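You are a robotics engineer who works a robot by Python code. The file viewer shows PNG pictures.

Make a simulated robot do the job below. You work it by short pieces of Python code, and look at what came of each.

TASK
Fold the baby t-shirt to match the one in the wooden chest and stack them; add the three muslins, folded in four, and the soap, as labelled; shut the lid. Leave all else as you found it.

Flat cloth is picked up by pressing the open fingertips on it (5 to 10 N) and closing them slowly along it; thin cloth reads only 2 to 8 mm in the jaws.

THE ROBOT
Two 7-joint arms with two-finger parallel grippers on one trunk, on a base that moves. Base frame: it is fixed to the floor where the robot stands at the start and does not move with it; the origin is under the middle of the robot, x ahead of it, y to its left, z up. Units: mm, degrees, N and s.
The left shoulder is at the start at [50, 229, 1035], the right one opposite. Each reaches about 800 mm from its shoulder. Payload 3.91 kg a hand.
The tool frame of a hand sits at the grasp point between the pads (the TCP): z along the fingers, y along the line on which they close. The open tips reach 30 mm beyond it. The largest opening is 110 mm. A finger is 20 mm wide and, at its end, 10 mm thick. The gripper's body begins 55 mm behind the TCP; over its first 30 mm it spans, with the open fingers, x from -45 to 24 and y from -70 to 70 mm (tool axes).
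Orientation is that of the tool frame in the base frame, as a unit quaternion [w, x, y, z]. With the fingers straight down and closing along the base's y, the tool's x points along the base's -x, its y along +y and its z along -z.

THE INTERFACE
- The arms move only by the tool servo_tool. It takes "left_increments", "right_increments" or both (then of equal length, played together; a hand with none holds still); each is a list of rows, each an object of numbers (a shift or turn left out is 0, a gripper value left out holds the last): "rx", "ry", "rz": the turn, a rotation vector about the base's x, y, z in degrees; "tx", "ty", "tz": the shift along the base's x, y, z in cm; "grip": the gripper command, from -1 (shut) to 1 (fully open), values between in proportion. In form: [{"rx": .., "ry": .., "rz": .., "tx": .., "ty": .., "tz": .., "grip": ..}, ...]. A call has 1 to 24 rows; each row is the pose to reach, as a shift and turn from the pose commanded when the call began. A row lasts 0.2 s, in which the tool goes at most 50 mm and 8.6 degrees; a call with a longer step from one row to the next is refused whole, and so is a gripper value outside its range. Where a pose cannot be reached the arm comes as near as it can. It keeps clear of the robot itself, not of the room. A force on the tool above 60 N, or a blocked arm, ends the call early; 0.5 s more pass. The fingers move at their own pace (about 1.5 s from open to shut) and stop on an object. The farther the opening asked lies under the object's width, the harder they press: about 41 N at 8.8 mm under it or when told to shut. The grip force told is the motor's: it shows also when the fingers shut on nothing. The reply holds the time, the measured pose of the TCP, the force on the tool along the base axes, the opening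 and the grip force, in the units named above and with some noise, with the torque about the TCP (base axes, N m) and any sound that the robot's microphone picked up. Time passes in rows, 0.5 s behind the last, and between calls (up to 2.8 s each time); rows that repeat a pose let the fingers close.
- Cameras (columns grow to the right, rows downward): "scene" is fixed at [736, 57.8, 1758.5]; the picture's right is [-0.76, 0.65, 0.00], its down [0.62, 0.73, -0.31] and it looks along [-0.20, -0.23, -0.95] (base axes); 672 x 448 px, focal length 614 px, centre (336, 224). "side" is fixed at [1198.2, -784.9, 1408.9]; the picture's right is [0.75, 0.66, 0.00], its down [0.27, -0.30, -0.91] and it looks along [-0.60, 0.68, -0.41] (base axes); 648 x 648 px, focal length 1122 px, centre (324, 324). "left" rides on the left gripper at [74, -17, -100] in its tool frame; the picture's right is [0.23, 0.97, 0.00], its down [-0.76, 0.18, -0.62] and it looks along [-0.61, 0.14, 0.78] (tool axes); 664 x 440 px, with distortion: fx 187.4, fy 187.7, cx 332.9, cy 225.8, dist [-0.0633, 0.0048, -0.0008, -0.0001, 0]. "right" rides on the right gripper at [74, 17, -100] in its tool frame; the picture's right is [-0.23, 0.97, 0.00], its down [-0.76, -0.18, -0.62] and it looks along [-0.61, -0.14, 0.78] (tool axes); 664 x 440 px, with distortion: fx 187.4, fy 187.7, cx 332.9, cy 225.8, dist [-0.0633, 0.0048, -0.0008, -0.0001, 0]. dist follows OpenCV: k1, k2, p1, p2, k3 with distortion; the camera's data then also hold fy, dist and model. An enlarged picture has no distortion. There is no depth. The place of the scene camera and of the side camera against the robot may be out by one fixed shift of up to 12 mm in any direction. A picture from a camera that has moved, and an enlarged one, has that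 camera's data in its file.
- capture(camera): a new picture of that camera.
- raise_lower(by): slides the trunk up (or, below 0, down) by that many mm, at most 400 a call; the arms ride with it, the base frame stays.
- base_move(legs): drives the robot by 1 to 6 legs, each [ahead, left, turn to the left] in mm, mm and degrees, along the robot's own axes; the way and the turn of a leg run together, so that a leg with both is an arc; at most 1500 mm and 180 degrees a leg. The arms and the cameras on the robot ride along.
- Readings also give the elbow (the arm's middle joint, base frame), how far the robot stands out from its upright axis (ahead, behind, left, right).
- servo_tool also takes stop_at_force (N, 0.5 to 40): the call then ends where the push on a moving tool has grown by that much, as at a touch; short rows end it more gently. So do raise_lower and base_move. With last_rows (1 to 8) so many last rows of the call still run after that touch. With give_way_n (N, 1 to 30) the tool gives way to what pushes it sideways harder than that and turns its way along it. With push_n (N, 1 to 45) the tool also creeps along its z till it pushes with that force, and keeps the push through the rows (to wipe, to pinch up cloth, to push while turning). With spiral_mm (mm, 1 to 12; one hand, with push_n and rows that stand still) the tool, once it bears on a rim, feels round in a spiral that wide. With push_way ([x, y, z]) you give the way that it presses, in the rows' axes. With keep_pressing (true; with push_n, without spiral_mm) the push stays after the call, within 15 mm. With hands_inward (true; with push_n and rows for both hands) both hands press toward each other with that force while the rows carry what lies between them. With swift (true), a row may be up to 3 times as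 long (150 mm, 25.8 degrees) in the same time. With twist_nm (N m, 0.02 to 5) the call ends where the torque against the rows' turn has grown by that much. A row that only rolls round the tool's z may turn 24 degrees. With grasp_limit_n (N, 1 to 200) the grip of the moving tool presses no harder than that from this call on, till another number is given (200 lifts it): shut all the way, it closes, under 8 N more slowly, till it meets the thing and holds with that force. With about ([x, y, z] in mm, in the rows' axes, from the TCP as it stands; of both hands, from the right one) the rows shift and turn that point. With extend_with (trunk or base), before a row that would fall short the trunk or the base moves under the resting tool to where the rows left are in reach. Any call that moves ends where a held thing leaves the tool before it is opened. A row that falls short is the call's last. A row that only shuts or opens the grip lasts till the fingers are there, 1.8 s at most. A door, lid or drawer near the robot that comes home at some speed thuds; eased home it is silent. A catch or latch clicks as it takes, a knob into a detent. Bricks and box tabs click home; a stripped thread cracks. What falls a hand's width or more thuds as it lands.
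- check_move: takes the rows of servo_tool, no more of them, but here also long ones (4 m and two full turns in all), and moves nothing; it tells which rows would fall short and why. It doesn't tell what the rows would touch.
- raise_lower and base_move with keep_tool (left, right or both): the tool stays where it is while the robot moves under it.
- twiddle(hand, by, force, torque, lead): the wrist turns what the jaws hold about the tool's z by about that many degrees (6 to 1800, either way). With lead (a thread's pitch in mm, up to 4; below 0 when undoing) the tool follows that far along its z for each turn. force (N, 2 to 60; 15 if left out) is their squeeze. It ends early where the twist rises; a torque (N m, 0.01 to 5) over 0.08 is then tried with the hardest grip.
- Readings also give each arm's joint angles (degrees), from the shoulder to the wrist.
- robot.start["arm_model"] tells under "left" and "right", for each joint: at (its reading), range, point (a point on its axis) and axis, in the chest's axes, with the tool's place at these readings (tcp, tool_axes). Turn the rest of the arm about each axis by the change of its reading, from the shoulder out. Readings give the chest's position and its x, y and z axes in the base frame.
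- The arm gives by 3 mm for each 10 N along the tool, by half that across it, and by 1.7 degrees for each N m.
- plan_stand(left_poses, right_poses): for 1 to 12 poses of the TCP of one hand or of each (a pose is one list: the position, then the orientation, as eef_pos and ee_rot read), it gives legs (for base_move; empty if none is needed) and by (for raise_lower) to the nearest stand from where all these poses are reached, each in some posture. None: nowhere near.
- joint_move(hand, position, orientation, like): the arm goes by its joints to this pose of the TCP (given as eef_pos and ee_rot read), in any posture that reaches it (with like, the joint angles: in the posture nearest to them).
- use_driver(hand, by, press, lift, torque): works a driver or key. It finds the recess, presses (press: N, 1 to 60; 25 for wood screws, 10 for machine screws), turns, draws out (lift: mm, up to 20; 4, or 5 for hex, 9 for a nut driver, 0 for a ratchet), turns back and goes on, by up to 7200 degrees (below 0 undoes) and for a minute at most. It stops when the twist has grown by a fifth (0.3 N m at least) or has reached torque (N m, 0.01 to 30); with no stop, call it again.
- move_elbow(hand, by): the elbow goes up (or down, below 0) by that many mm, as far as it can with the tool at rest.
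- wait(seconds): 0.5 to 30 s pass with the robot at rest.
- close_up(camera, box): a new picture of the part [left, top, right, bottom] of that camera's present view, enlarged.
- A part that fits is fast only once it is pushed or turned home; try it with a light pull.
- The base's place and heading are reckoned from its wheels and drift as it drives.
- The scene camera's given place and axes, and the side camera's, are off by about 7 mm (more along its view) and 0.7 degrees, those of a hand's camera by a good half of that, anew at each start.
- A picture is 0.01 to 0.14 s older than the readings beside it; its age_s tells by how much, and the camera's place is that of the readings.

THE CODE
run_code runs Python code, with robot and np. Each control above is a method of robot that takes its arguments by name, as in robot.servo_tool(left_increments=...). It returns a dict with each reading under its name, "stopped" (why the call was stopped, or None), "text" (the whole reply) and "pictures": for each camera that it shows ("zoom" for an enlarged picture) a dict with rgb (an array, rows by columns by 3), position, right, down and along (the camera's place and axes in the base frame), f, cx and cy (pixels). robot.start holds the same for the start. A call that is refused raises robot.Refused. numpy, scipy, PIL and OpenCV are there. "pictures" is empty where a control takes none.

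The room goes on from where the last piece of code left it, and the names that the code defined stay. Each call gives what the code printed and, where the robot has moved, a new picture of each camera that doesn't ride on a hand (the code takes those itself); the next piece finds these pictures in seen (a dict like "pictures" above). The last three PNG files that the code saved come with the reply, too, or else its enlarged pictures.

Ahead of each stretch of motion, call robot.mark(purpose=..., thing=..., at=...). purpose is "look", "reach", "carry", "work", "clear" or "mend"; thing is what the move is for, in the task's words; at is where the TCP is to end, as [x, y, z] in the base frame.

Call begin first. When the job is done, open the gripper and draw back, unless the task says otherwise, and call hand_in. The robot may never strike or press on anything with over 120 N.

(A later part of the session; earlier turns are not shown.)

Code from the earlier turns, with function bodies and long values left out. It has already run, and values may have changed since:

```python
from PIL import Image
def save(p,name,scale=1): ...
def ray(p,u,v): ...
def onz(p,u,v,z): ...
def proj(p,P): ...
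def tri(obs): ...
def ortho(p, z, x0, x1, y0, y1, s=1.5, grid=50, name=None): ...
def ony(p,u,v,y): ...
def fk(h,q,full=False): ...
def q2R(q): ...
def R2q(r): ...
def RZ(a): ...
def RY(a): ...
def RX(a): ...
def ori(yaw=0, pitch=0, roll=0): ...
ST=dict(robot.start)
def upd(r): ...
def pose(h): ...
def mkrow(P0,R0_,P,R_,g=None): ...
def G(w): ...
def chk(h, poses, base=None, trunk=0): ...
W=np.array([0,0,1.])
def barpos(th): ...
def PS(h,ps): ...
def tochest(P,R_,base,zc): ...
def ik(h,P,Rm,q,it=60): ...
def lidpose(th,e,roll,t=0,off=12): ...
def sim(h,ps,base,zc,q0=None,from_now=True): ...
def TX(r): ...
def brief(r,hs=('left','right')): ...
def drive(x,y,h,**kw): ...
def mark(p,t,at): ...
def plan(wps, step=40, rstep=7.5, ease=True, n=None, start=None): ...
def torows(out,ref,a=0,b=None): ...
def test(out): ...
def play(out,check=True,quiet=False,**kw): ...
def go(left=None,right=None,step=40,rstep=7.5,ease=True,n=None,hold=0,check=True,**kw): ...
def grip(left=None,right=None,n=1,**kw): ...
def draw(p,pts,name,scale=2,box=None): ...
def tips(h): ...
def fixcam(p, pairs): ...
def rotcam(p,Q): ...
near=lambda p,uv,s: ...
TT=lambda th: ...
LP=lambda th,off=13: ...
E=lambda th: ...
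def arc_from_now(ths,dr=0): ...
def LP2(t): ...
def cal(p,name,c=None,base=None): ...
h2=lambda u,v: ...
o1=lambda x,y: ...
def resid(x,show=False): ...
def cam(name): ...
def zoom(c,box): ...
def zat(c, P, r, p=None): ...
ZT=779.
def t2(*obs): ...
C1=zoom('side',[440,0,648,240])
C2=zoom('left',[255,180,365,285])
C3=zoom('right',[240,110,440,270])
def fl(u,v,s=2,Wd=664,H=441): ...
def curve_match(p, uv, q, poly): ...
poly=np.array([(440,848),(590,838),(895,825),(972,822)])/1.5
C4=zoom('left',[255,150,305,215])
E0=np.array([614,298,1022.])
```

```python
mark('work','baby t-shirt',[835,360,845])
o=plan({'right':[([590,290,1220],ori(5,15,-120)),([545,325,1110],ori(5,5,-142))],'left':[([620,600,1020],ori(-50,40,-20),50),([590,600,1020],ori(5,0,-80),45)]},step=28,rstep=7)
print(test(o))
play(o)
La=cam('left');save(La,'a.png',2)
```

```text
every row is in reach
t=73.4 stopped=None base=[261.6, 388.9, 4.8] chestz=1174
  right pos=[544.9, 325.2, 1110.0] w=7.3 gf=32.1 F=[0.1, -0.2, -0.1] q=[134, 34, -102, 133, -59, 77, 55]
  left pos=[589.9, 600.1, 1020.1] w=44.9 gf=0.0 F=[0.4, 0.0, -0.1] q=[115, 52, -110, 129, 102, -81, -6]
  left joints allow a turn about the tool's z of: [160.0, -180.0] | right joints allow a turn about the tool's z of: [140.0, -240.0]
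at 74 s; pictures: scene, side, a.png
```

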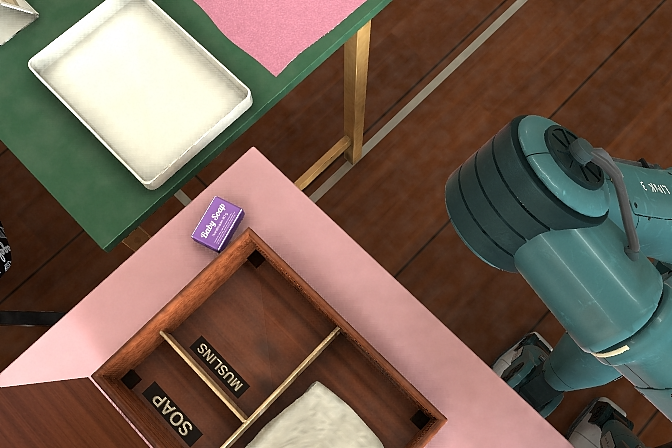

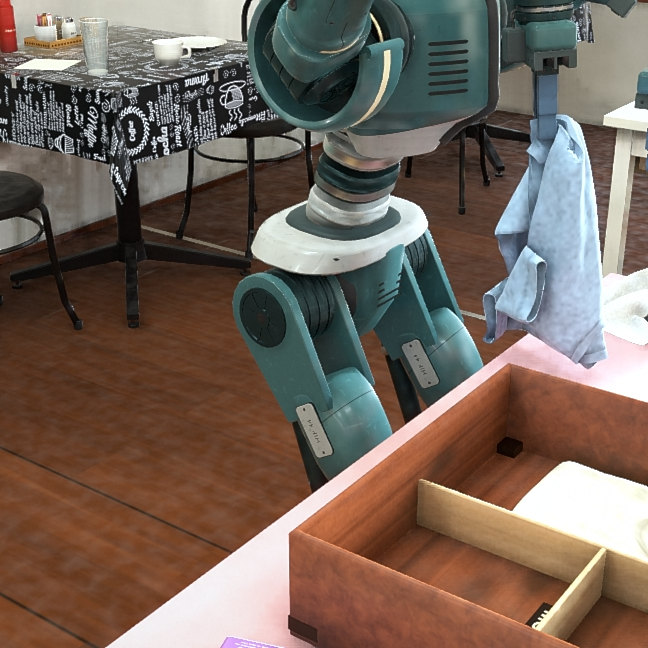

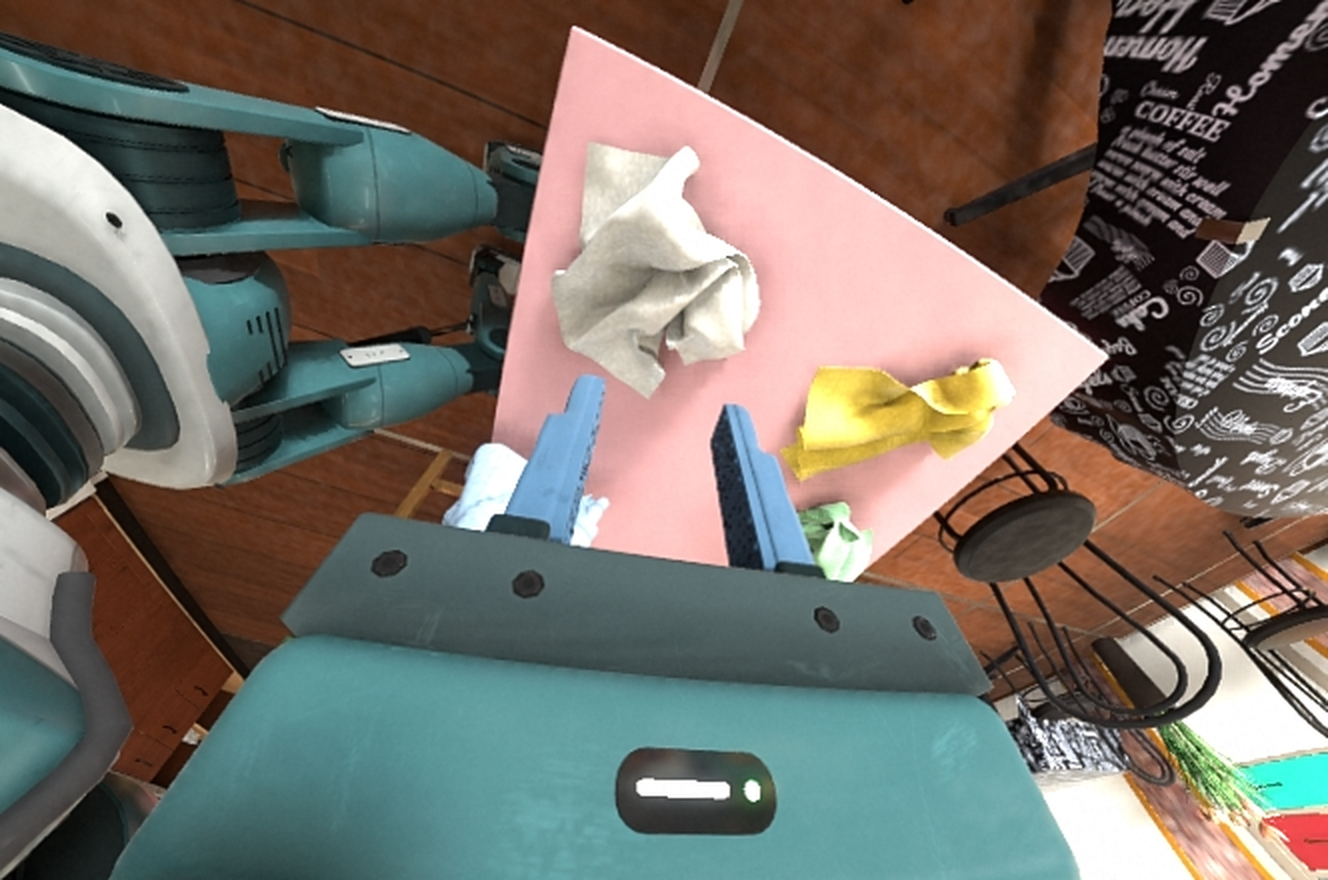

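```python
go(right=[([575,328,1055],None),([680,332,945],None),([790,335,870],ori(5,15,-130)),([878,335,838],ori(5,25,-120))],step=25)
Ra=cam('right');save(Ra,'a.png',2)
La=cam('left');save(La,'b.png',2)
```

```text
t=78.9 stopped=None base=[261.6, 388.9, 4.8] chestz=1175
  right pos=[878.2, 334.7, 838.0] w=7.3 gf=32.3 F=[-0.1, 0.1, 0.9] q=[90, 16, -124, 72, -106, 46, 10]
  right joints allow a turn about the tool's z of: [170.0, -180.0]
at 79 s; pictures: scene, side, a.png, b.png
```

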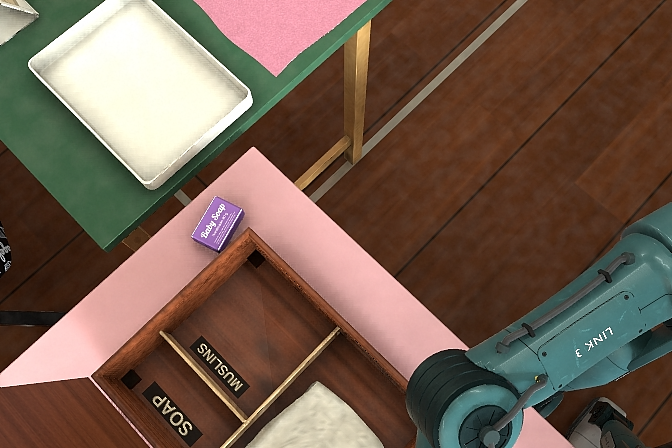

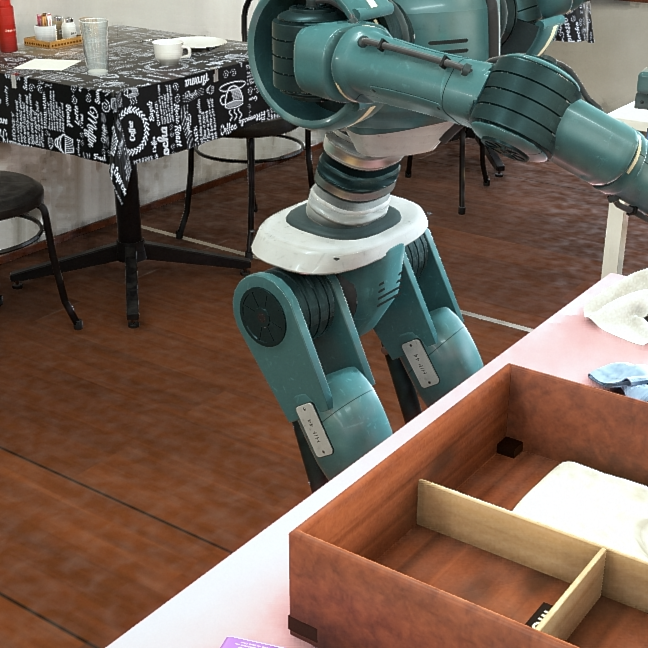

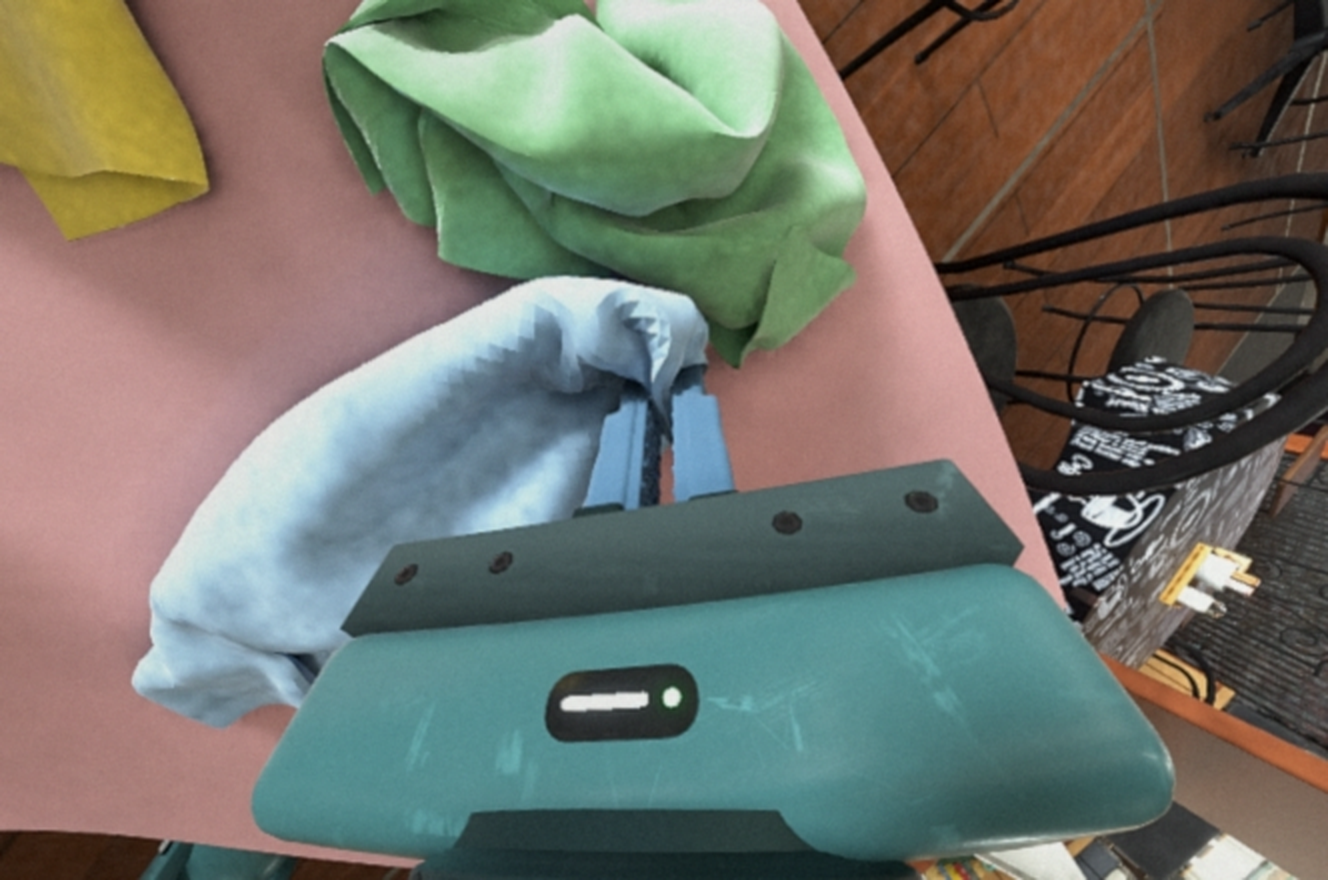

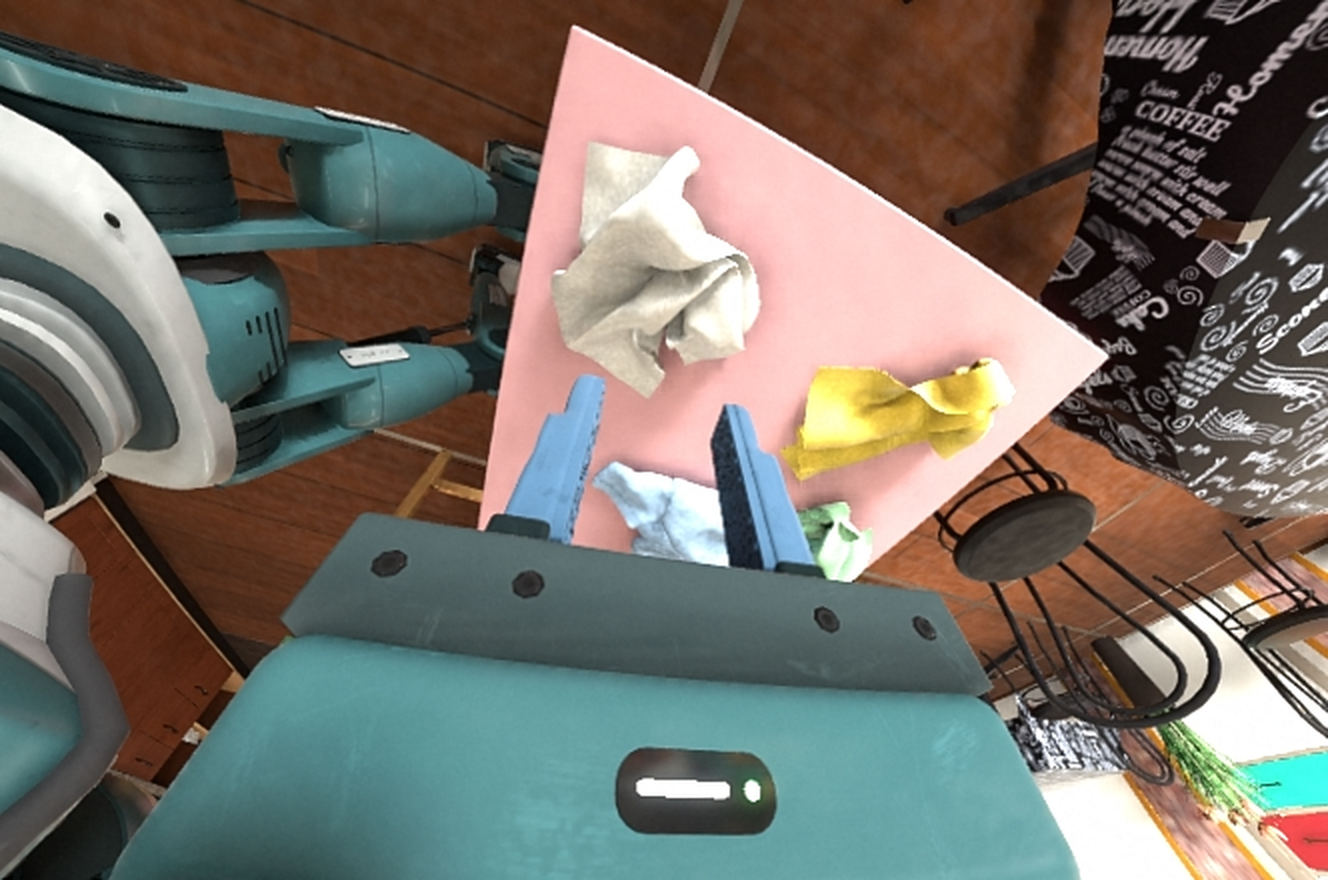

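```python
mark('clear','baby t-shirt',[660,340,980])
grip(right=40)
mark('reach','shoulders of the baby t-shirt',[640,300,815])
go(right=[([865,335,900],None,40),([660,340,985],ori(5,0,-90),70)],step=40)
Ra=cam('right')
D1=zat('right',[720,340,790],190);save(D1,'a.png',2)
ortho(D1,790,500,950,150,550,s=2.4,name='b.png');
```

```text
t=79.6 stopped=None base=[261.6, 388.9, 4.8] chestz=1175
  right pos=[878.3, 334.6, 838.1] w=40.3 gf=0.0 F=[0.3, 0.1, 1.0] q=[90, 16, -124, 72, -106, 46, 10]
  right joints allow a turn about the tool's z of: [170.0, -180.0]
t=81.9 stopped=None base=[261.6, 388.9, 4.8] chestz=1174
  right pos=[660.4, 339.4, 985.2] w=70.3 gf=0.0 F=[0.3, -0.1, 0.1] q=[112, 28, -114, 114, -77, 70, -11]
  right joints allow a turn about the tool's z of: [200.0, -160.0]
at 82 s; pictures: scene, side, a.png, b.png
```

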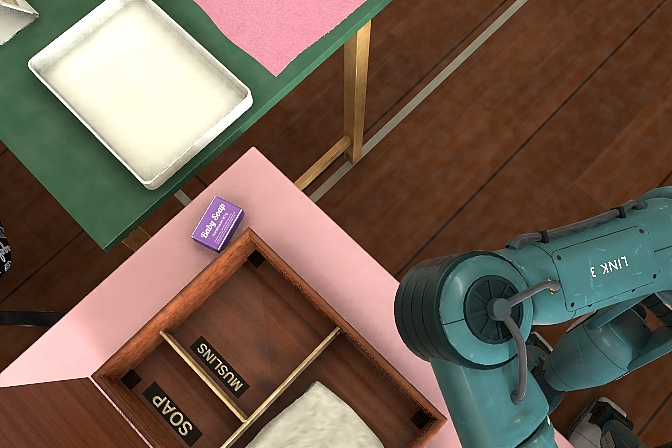

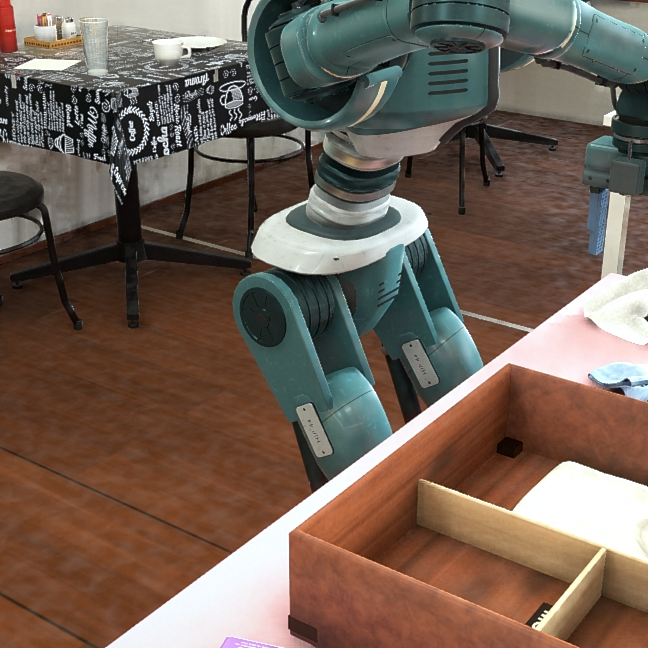

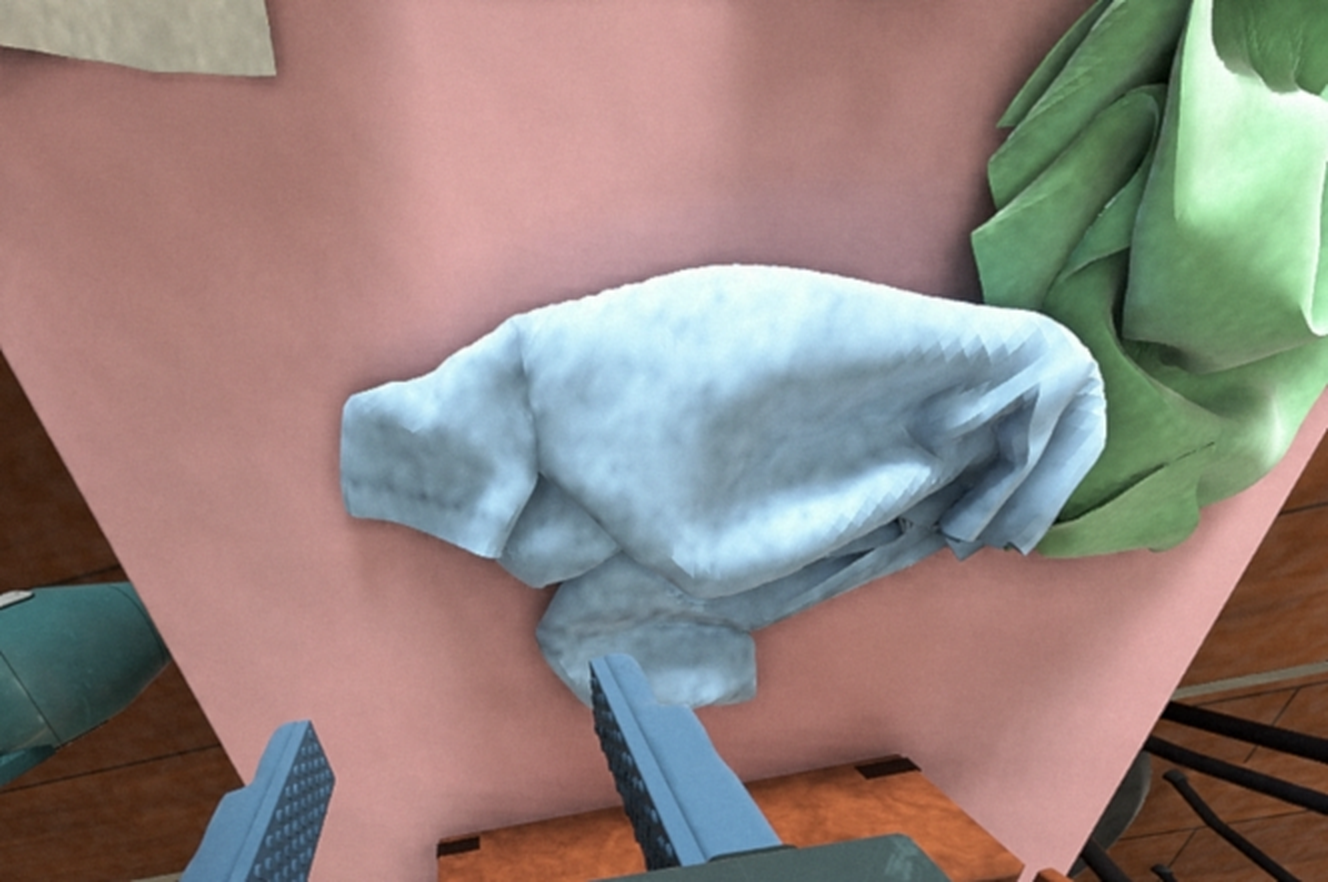

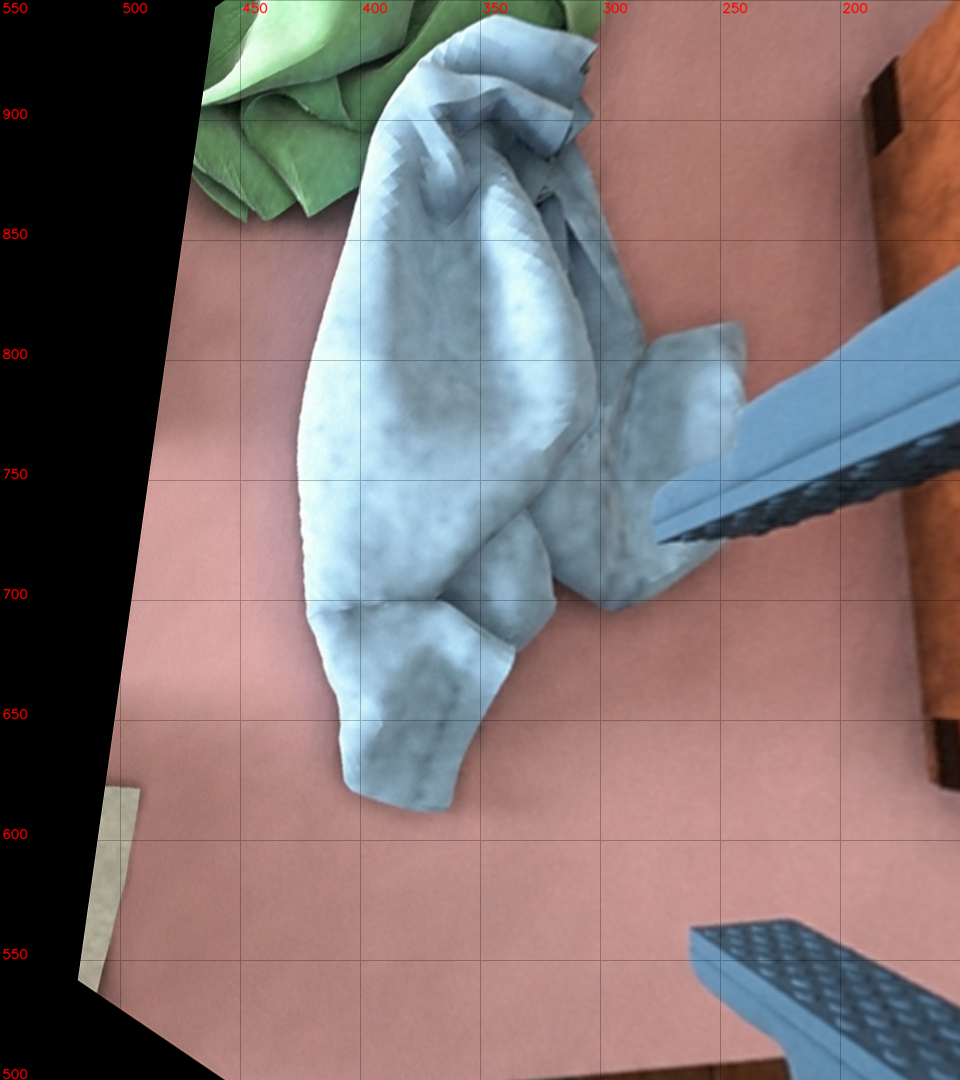

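```python
D2=zat('right',[665,365,790],65);save(D2,'a.png',2)
D3=zat('right',[755,285,790],70);save(D3,'b.png',2)
D4=zoom('side',[575,345,648,420]);save(D4,'c.png',1.4)
```

```text
at 82 s; pictures: a.png, b.png, c.png
```

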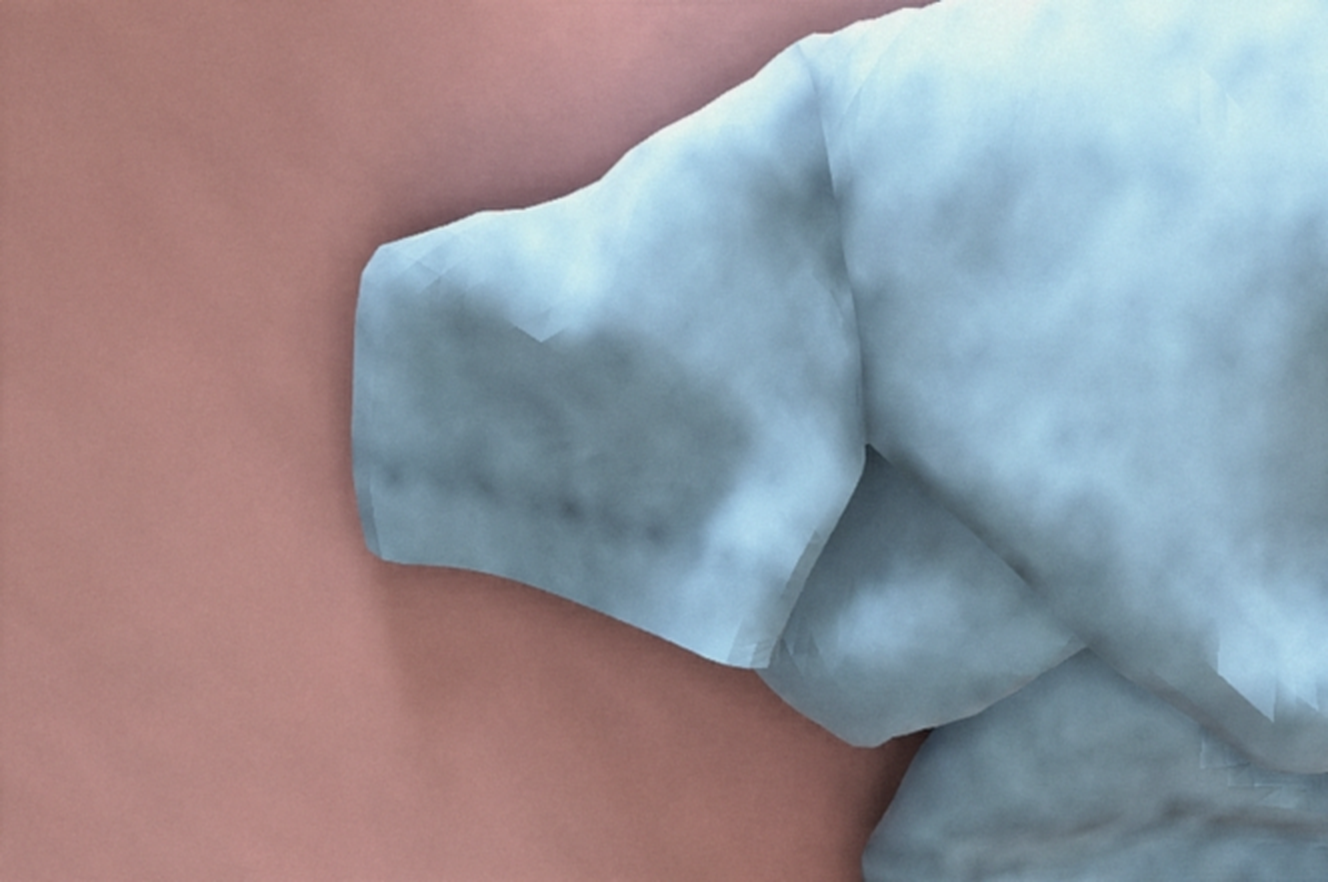

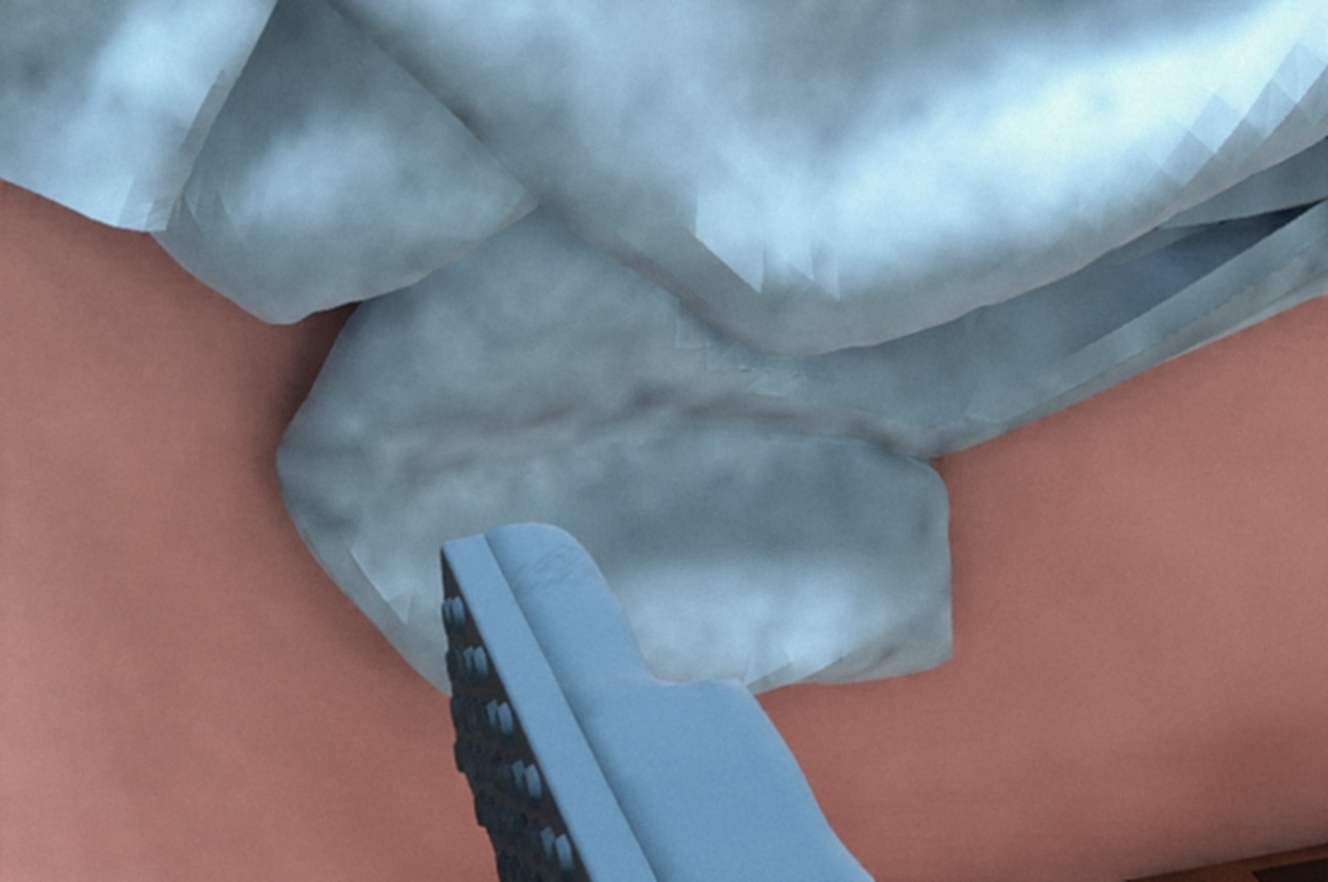

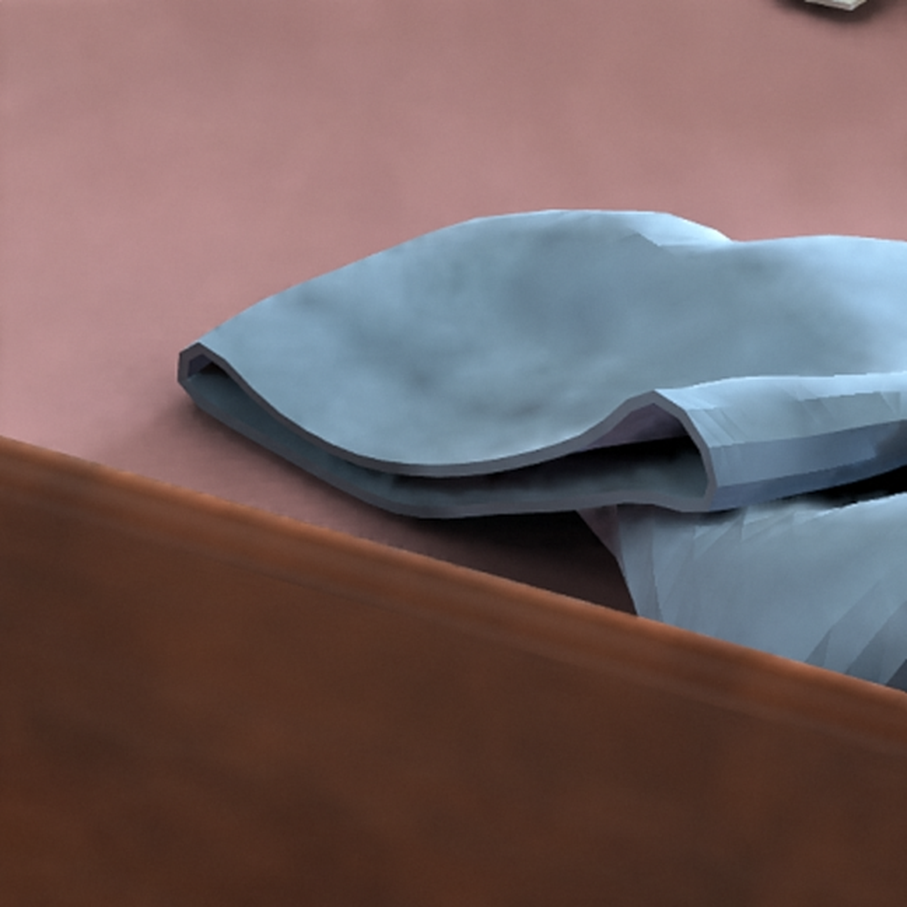

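```python
mark('reach','left shoulder of the baby t-shirt',[628,394,812])
go(left=[([612,480,960],None,46),([628,396,865],ori(-8,0,-90),46)],right=[([700,260,970],None,46),([715,235,945],None,46)],step=35)
D5=zat('left',[635,390,790],65);draw(D5,[[628+sx*23+sy*1.4,396+sy*10-sx*3.2,ZT+3] for sx in(1,-1) for sy in(1,-1)],'a.png',2)
```

```text
t=84.1 stopped=None base=[261.6, 388.9, 4.8] chestz=1174
  left pos=[628.1, 395.4, 865.4] w=44.9 gf=0.1 F=[0.3, 0.4, 0.1] q=[92, 7, -114, 101, 88, -66, -9]
  right pos=[714.9, 235.5, 944.9] w=46.2 gf=0.1 F=[0.2, 0.2, 0.1] q=[108, 43, -120, 109, -82, 69, -29]
  left joints allow a turn about the tool's z of: [160.0, -180.0] | right joints allow a turn about the tool's z of: [200.0, -140.0]
at 84 s; pictures: scene, side, a.png
```

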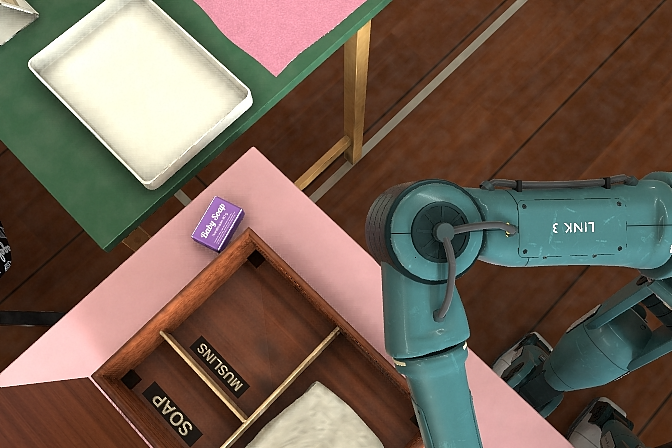

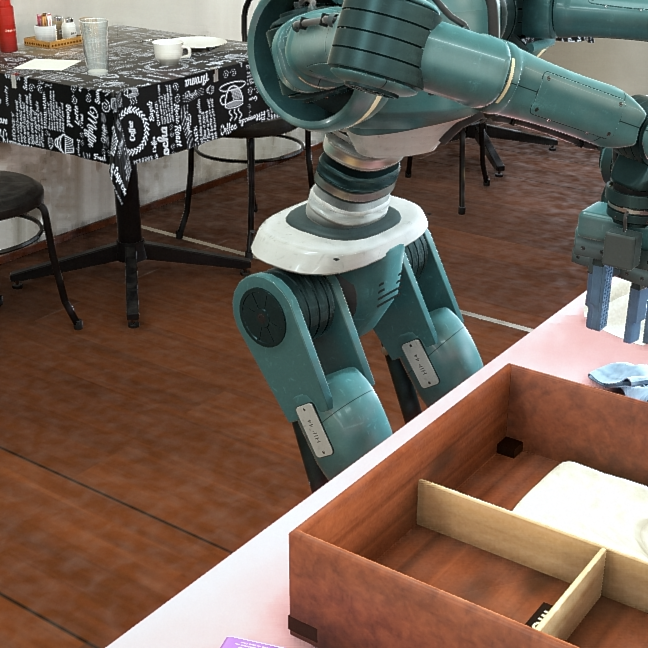

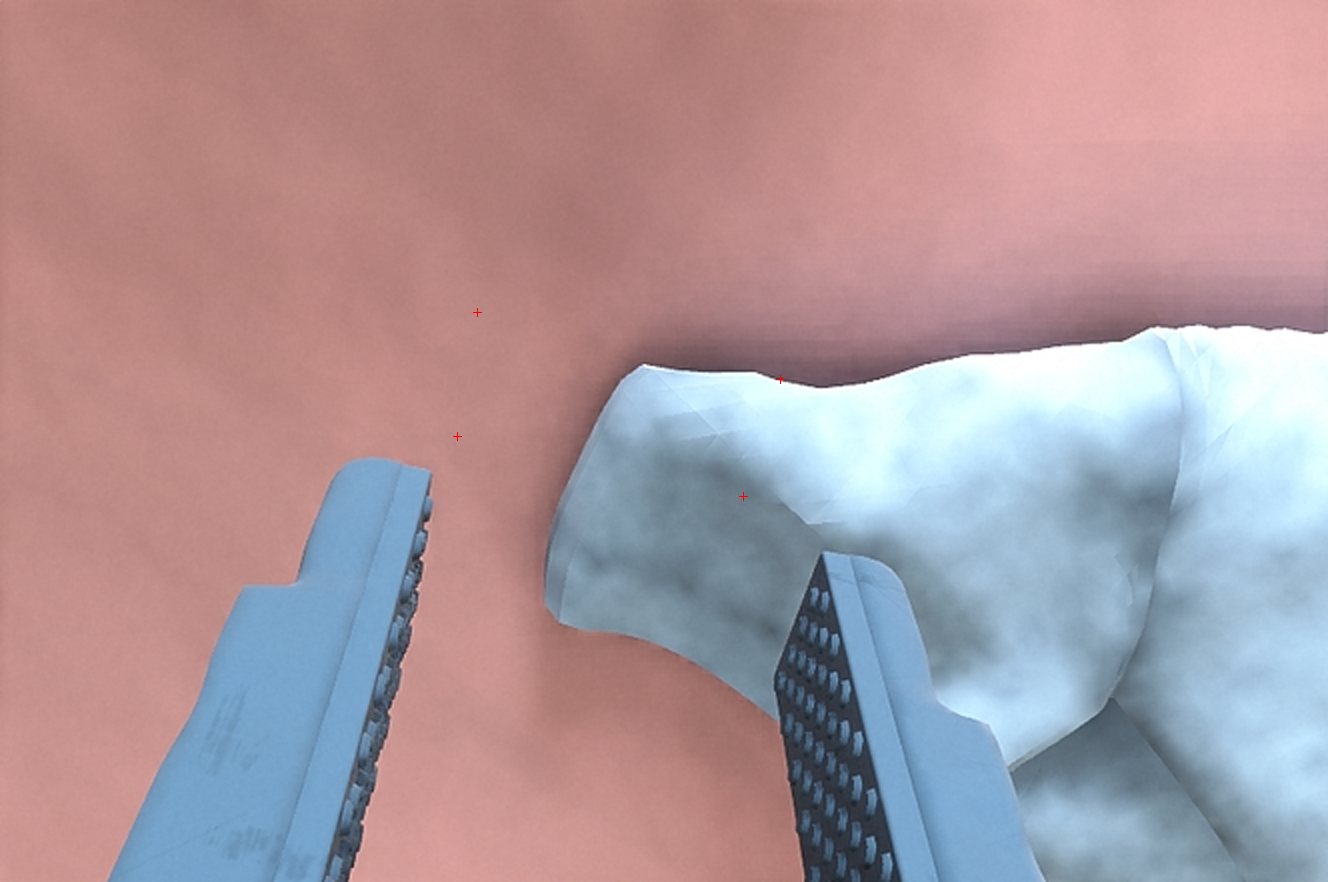

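```python
def touch(hs,depth=30,F=5):
    n=int(np.ceil(depth/3.))
    return brief(robot.servo_tool(**{h+'_increments':[dict(tz=-0.3*(i+1)) for i in range(n)] for h in hs},stop_at_force=F),hs)
def pinch(hs,n=6,F=6,pre=2):
    a={}
    for h in hs:
        w=ST[h+'_width'];a[h+'_increments']=[dict(grip=G(w))]*pre+[dict(grip=G(w*(1-(i+1)/n))) for i in range(n)]+[dict(grip=-1)]
    return brief(robot.servo_tool(**a,push_n=F),hs)
go(left=[([637,397,822],None)],step=20)
touch(['left'],24,4)
```

```text
t=85.2 stopped=None base=[261.6, 388.9, 4.8] chestz=1174
  left pos=[637.0, 397.2, 821.5] w=44.9 gf=0.0 F=[0.3, 0.6, 0.2] q=[88, 5, -118, 95, 85, -62, -11]
  left joints allow a turn about the tool's z of: [160.0, -180.0]
t=86.5 stopped=stopped in row 4 (left hand): the force on the tool changed by as much as was asked; the commanded pose now lies on the row's line, as far along as the tool got base=[261.6, 388.9, 4.8] chestz=1174
  left pos=[637.1, 396.8, 817.5] w=44.9 gf=0.0 F=[0.1, 1.0, 1.9] q=[87, 5, -118, 95, 84, -62, -11]
  left joints allow a turn about the tool's z of: [160.0, -220.0] | stopped in row 4 (left hand): the force on the tool changed by as much as was asked; the commanded pose now lies on the row's line, as far along as the tool got
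at 86 s; pictures: scene, side
```

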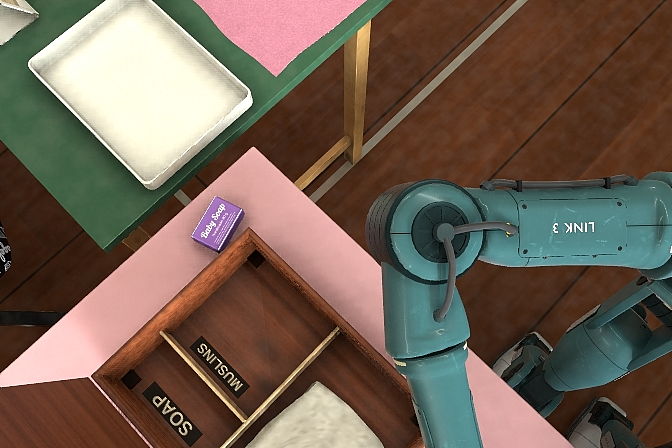

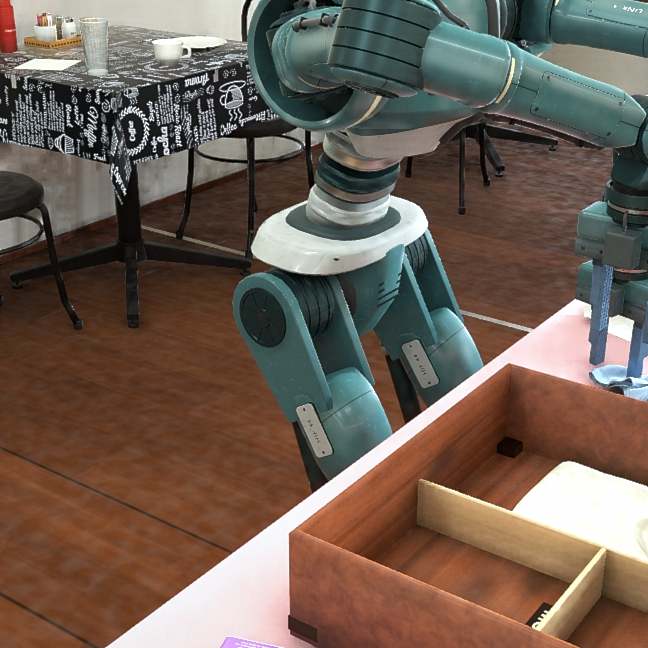

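```python
pinch(['left'])
D6=zoom('left',[270,150,400,240]);save(D6,'a.png',1.5)
D7=zoom('side',[575,335,648,410]);save(D7,'b.png',1.2)
```

```text
t=89.6 stopped=None base=[261.6, 388.9, 4.8] chestz=1174
  left pos=[637.5, 396.5, 816.6] w=3.1 gf=28.6 F=[1.3, 1.1, 7.2] q=[87, 5, -118, 95, 84, -62, -11]
  left joints allow a turn about the tool's z of: [160.0, -220.0]
at 90 s; pictures: scene, side, a.png, b.png
```

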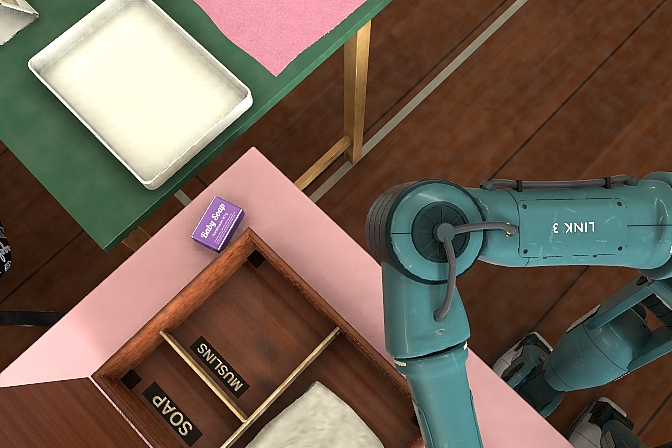

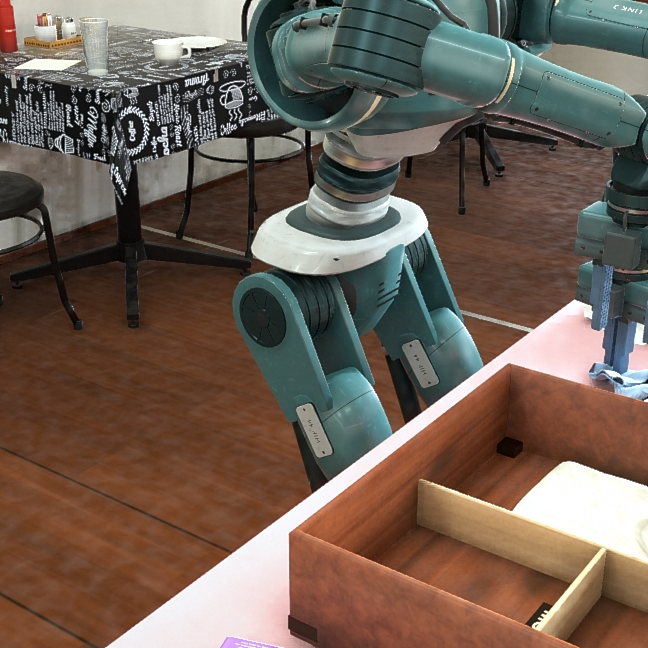

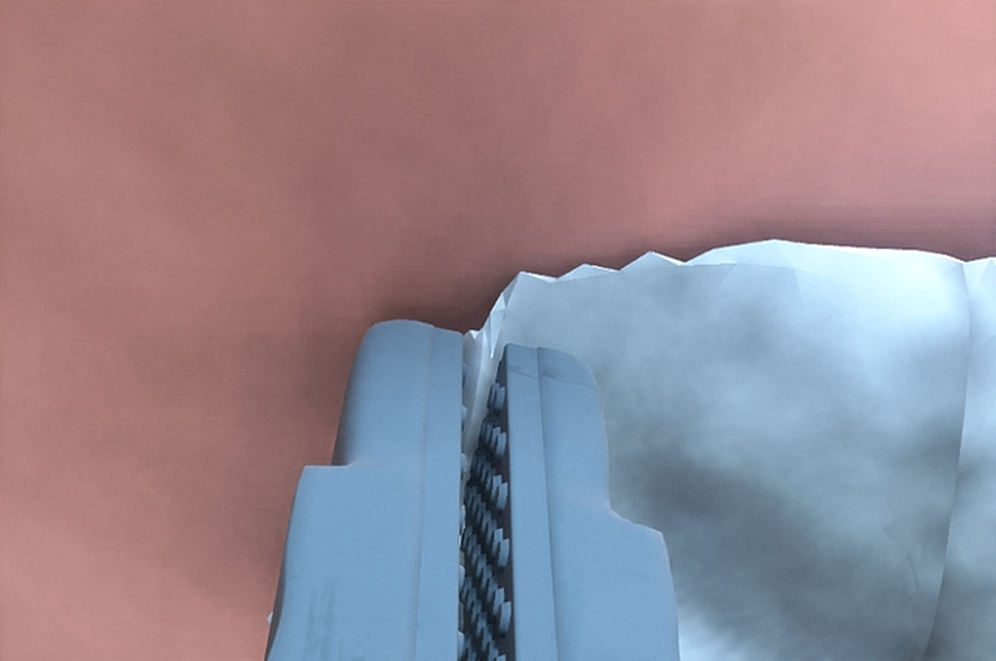

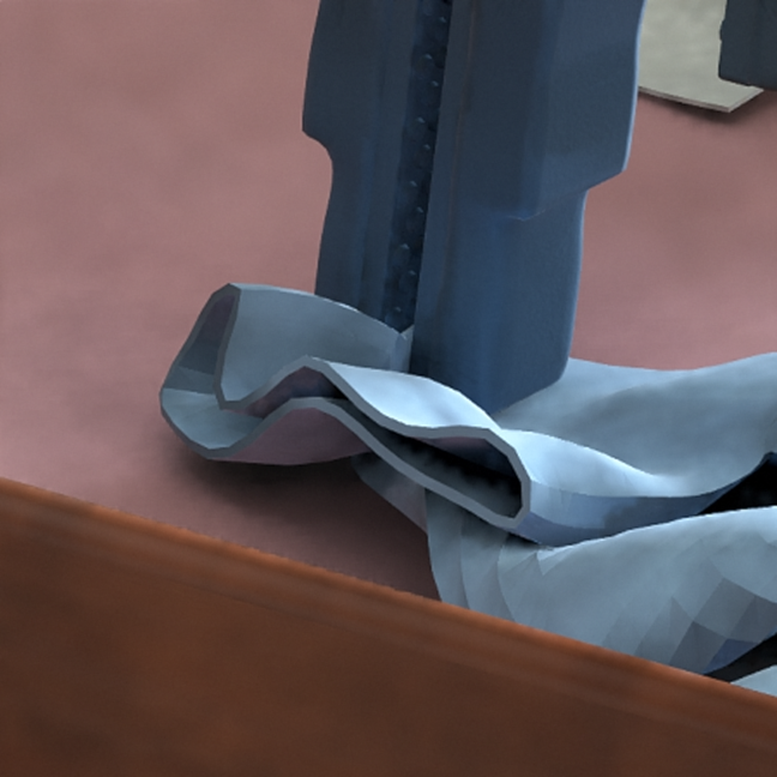

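```python
mark('work','baby t-shirt',[625,480,890])
o=plan({'left':[([634,400,865],ori(0,0,-85)),([630,440,890],ori(0,0,-10)),([622,480,890],ori(0,0,72))],'right':[([715,235,945],None),([712,255,915],None),([708,282,875],ori(0,0,-90),46)]},step=30,rstep=8)
print(test(o));play(o)
D8=zat('right',[705,300,790],100);save(D8,'a.png',2)
ortho(D8,787,600,850,200,450,s=3.5,name='b.png');
```

```text
every row is in reach
t=94.7 stopped=None base=[261.6, 388.9, 4.8] chestz=1174
  left pos=[621.0, 480.5, 887.4] w=2.7 gf=27.7 F=[0.5, -0.1, 0.0] q=[95, 24, -114, 114, 85, -68, 157]
  right pos=[708.4, 282.2, 875.2] w=46.2 gf=0.0 F=[0.2, -0.1, 0.1] q=[99, 34, -122, 104, -89, 62, -17]
  left joints allow a turn about the tool's z of: [320.0, -10.0] | right joints allow a turn about the tool's z of: [190.0, -150.0]
at 95 s; pictures: scene, side, a.png, b.png
```

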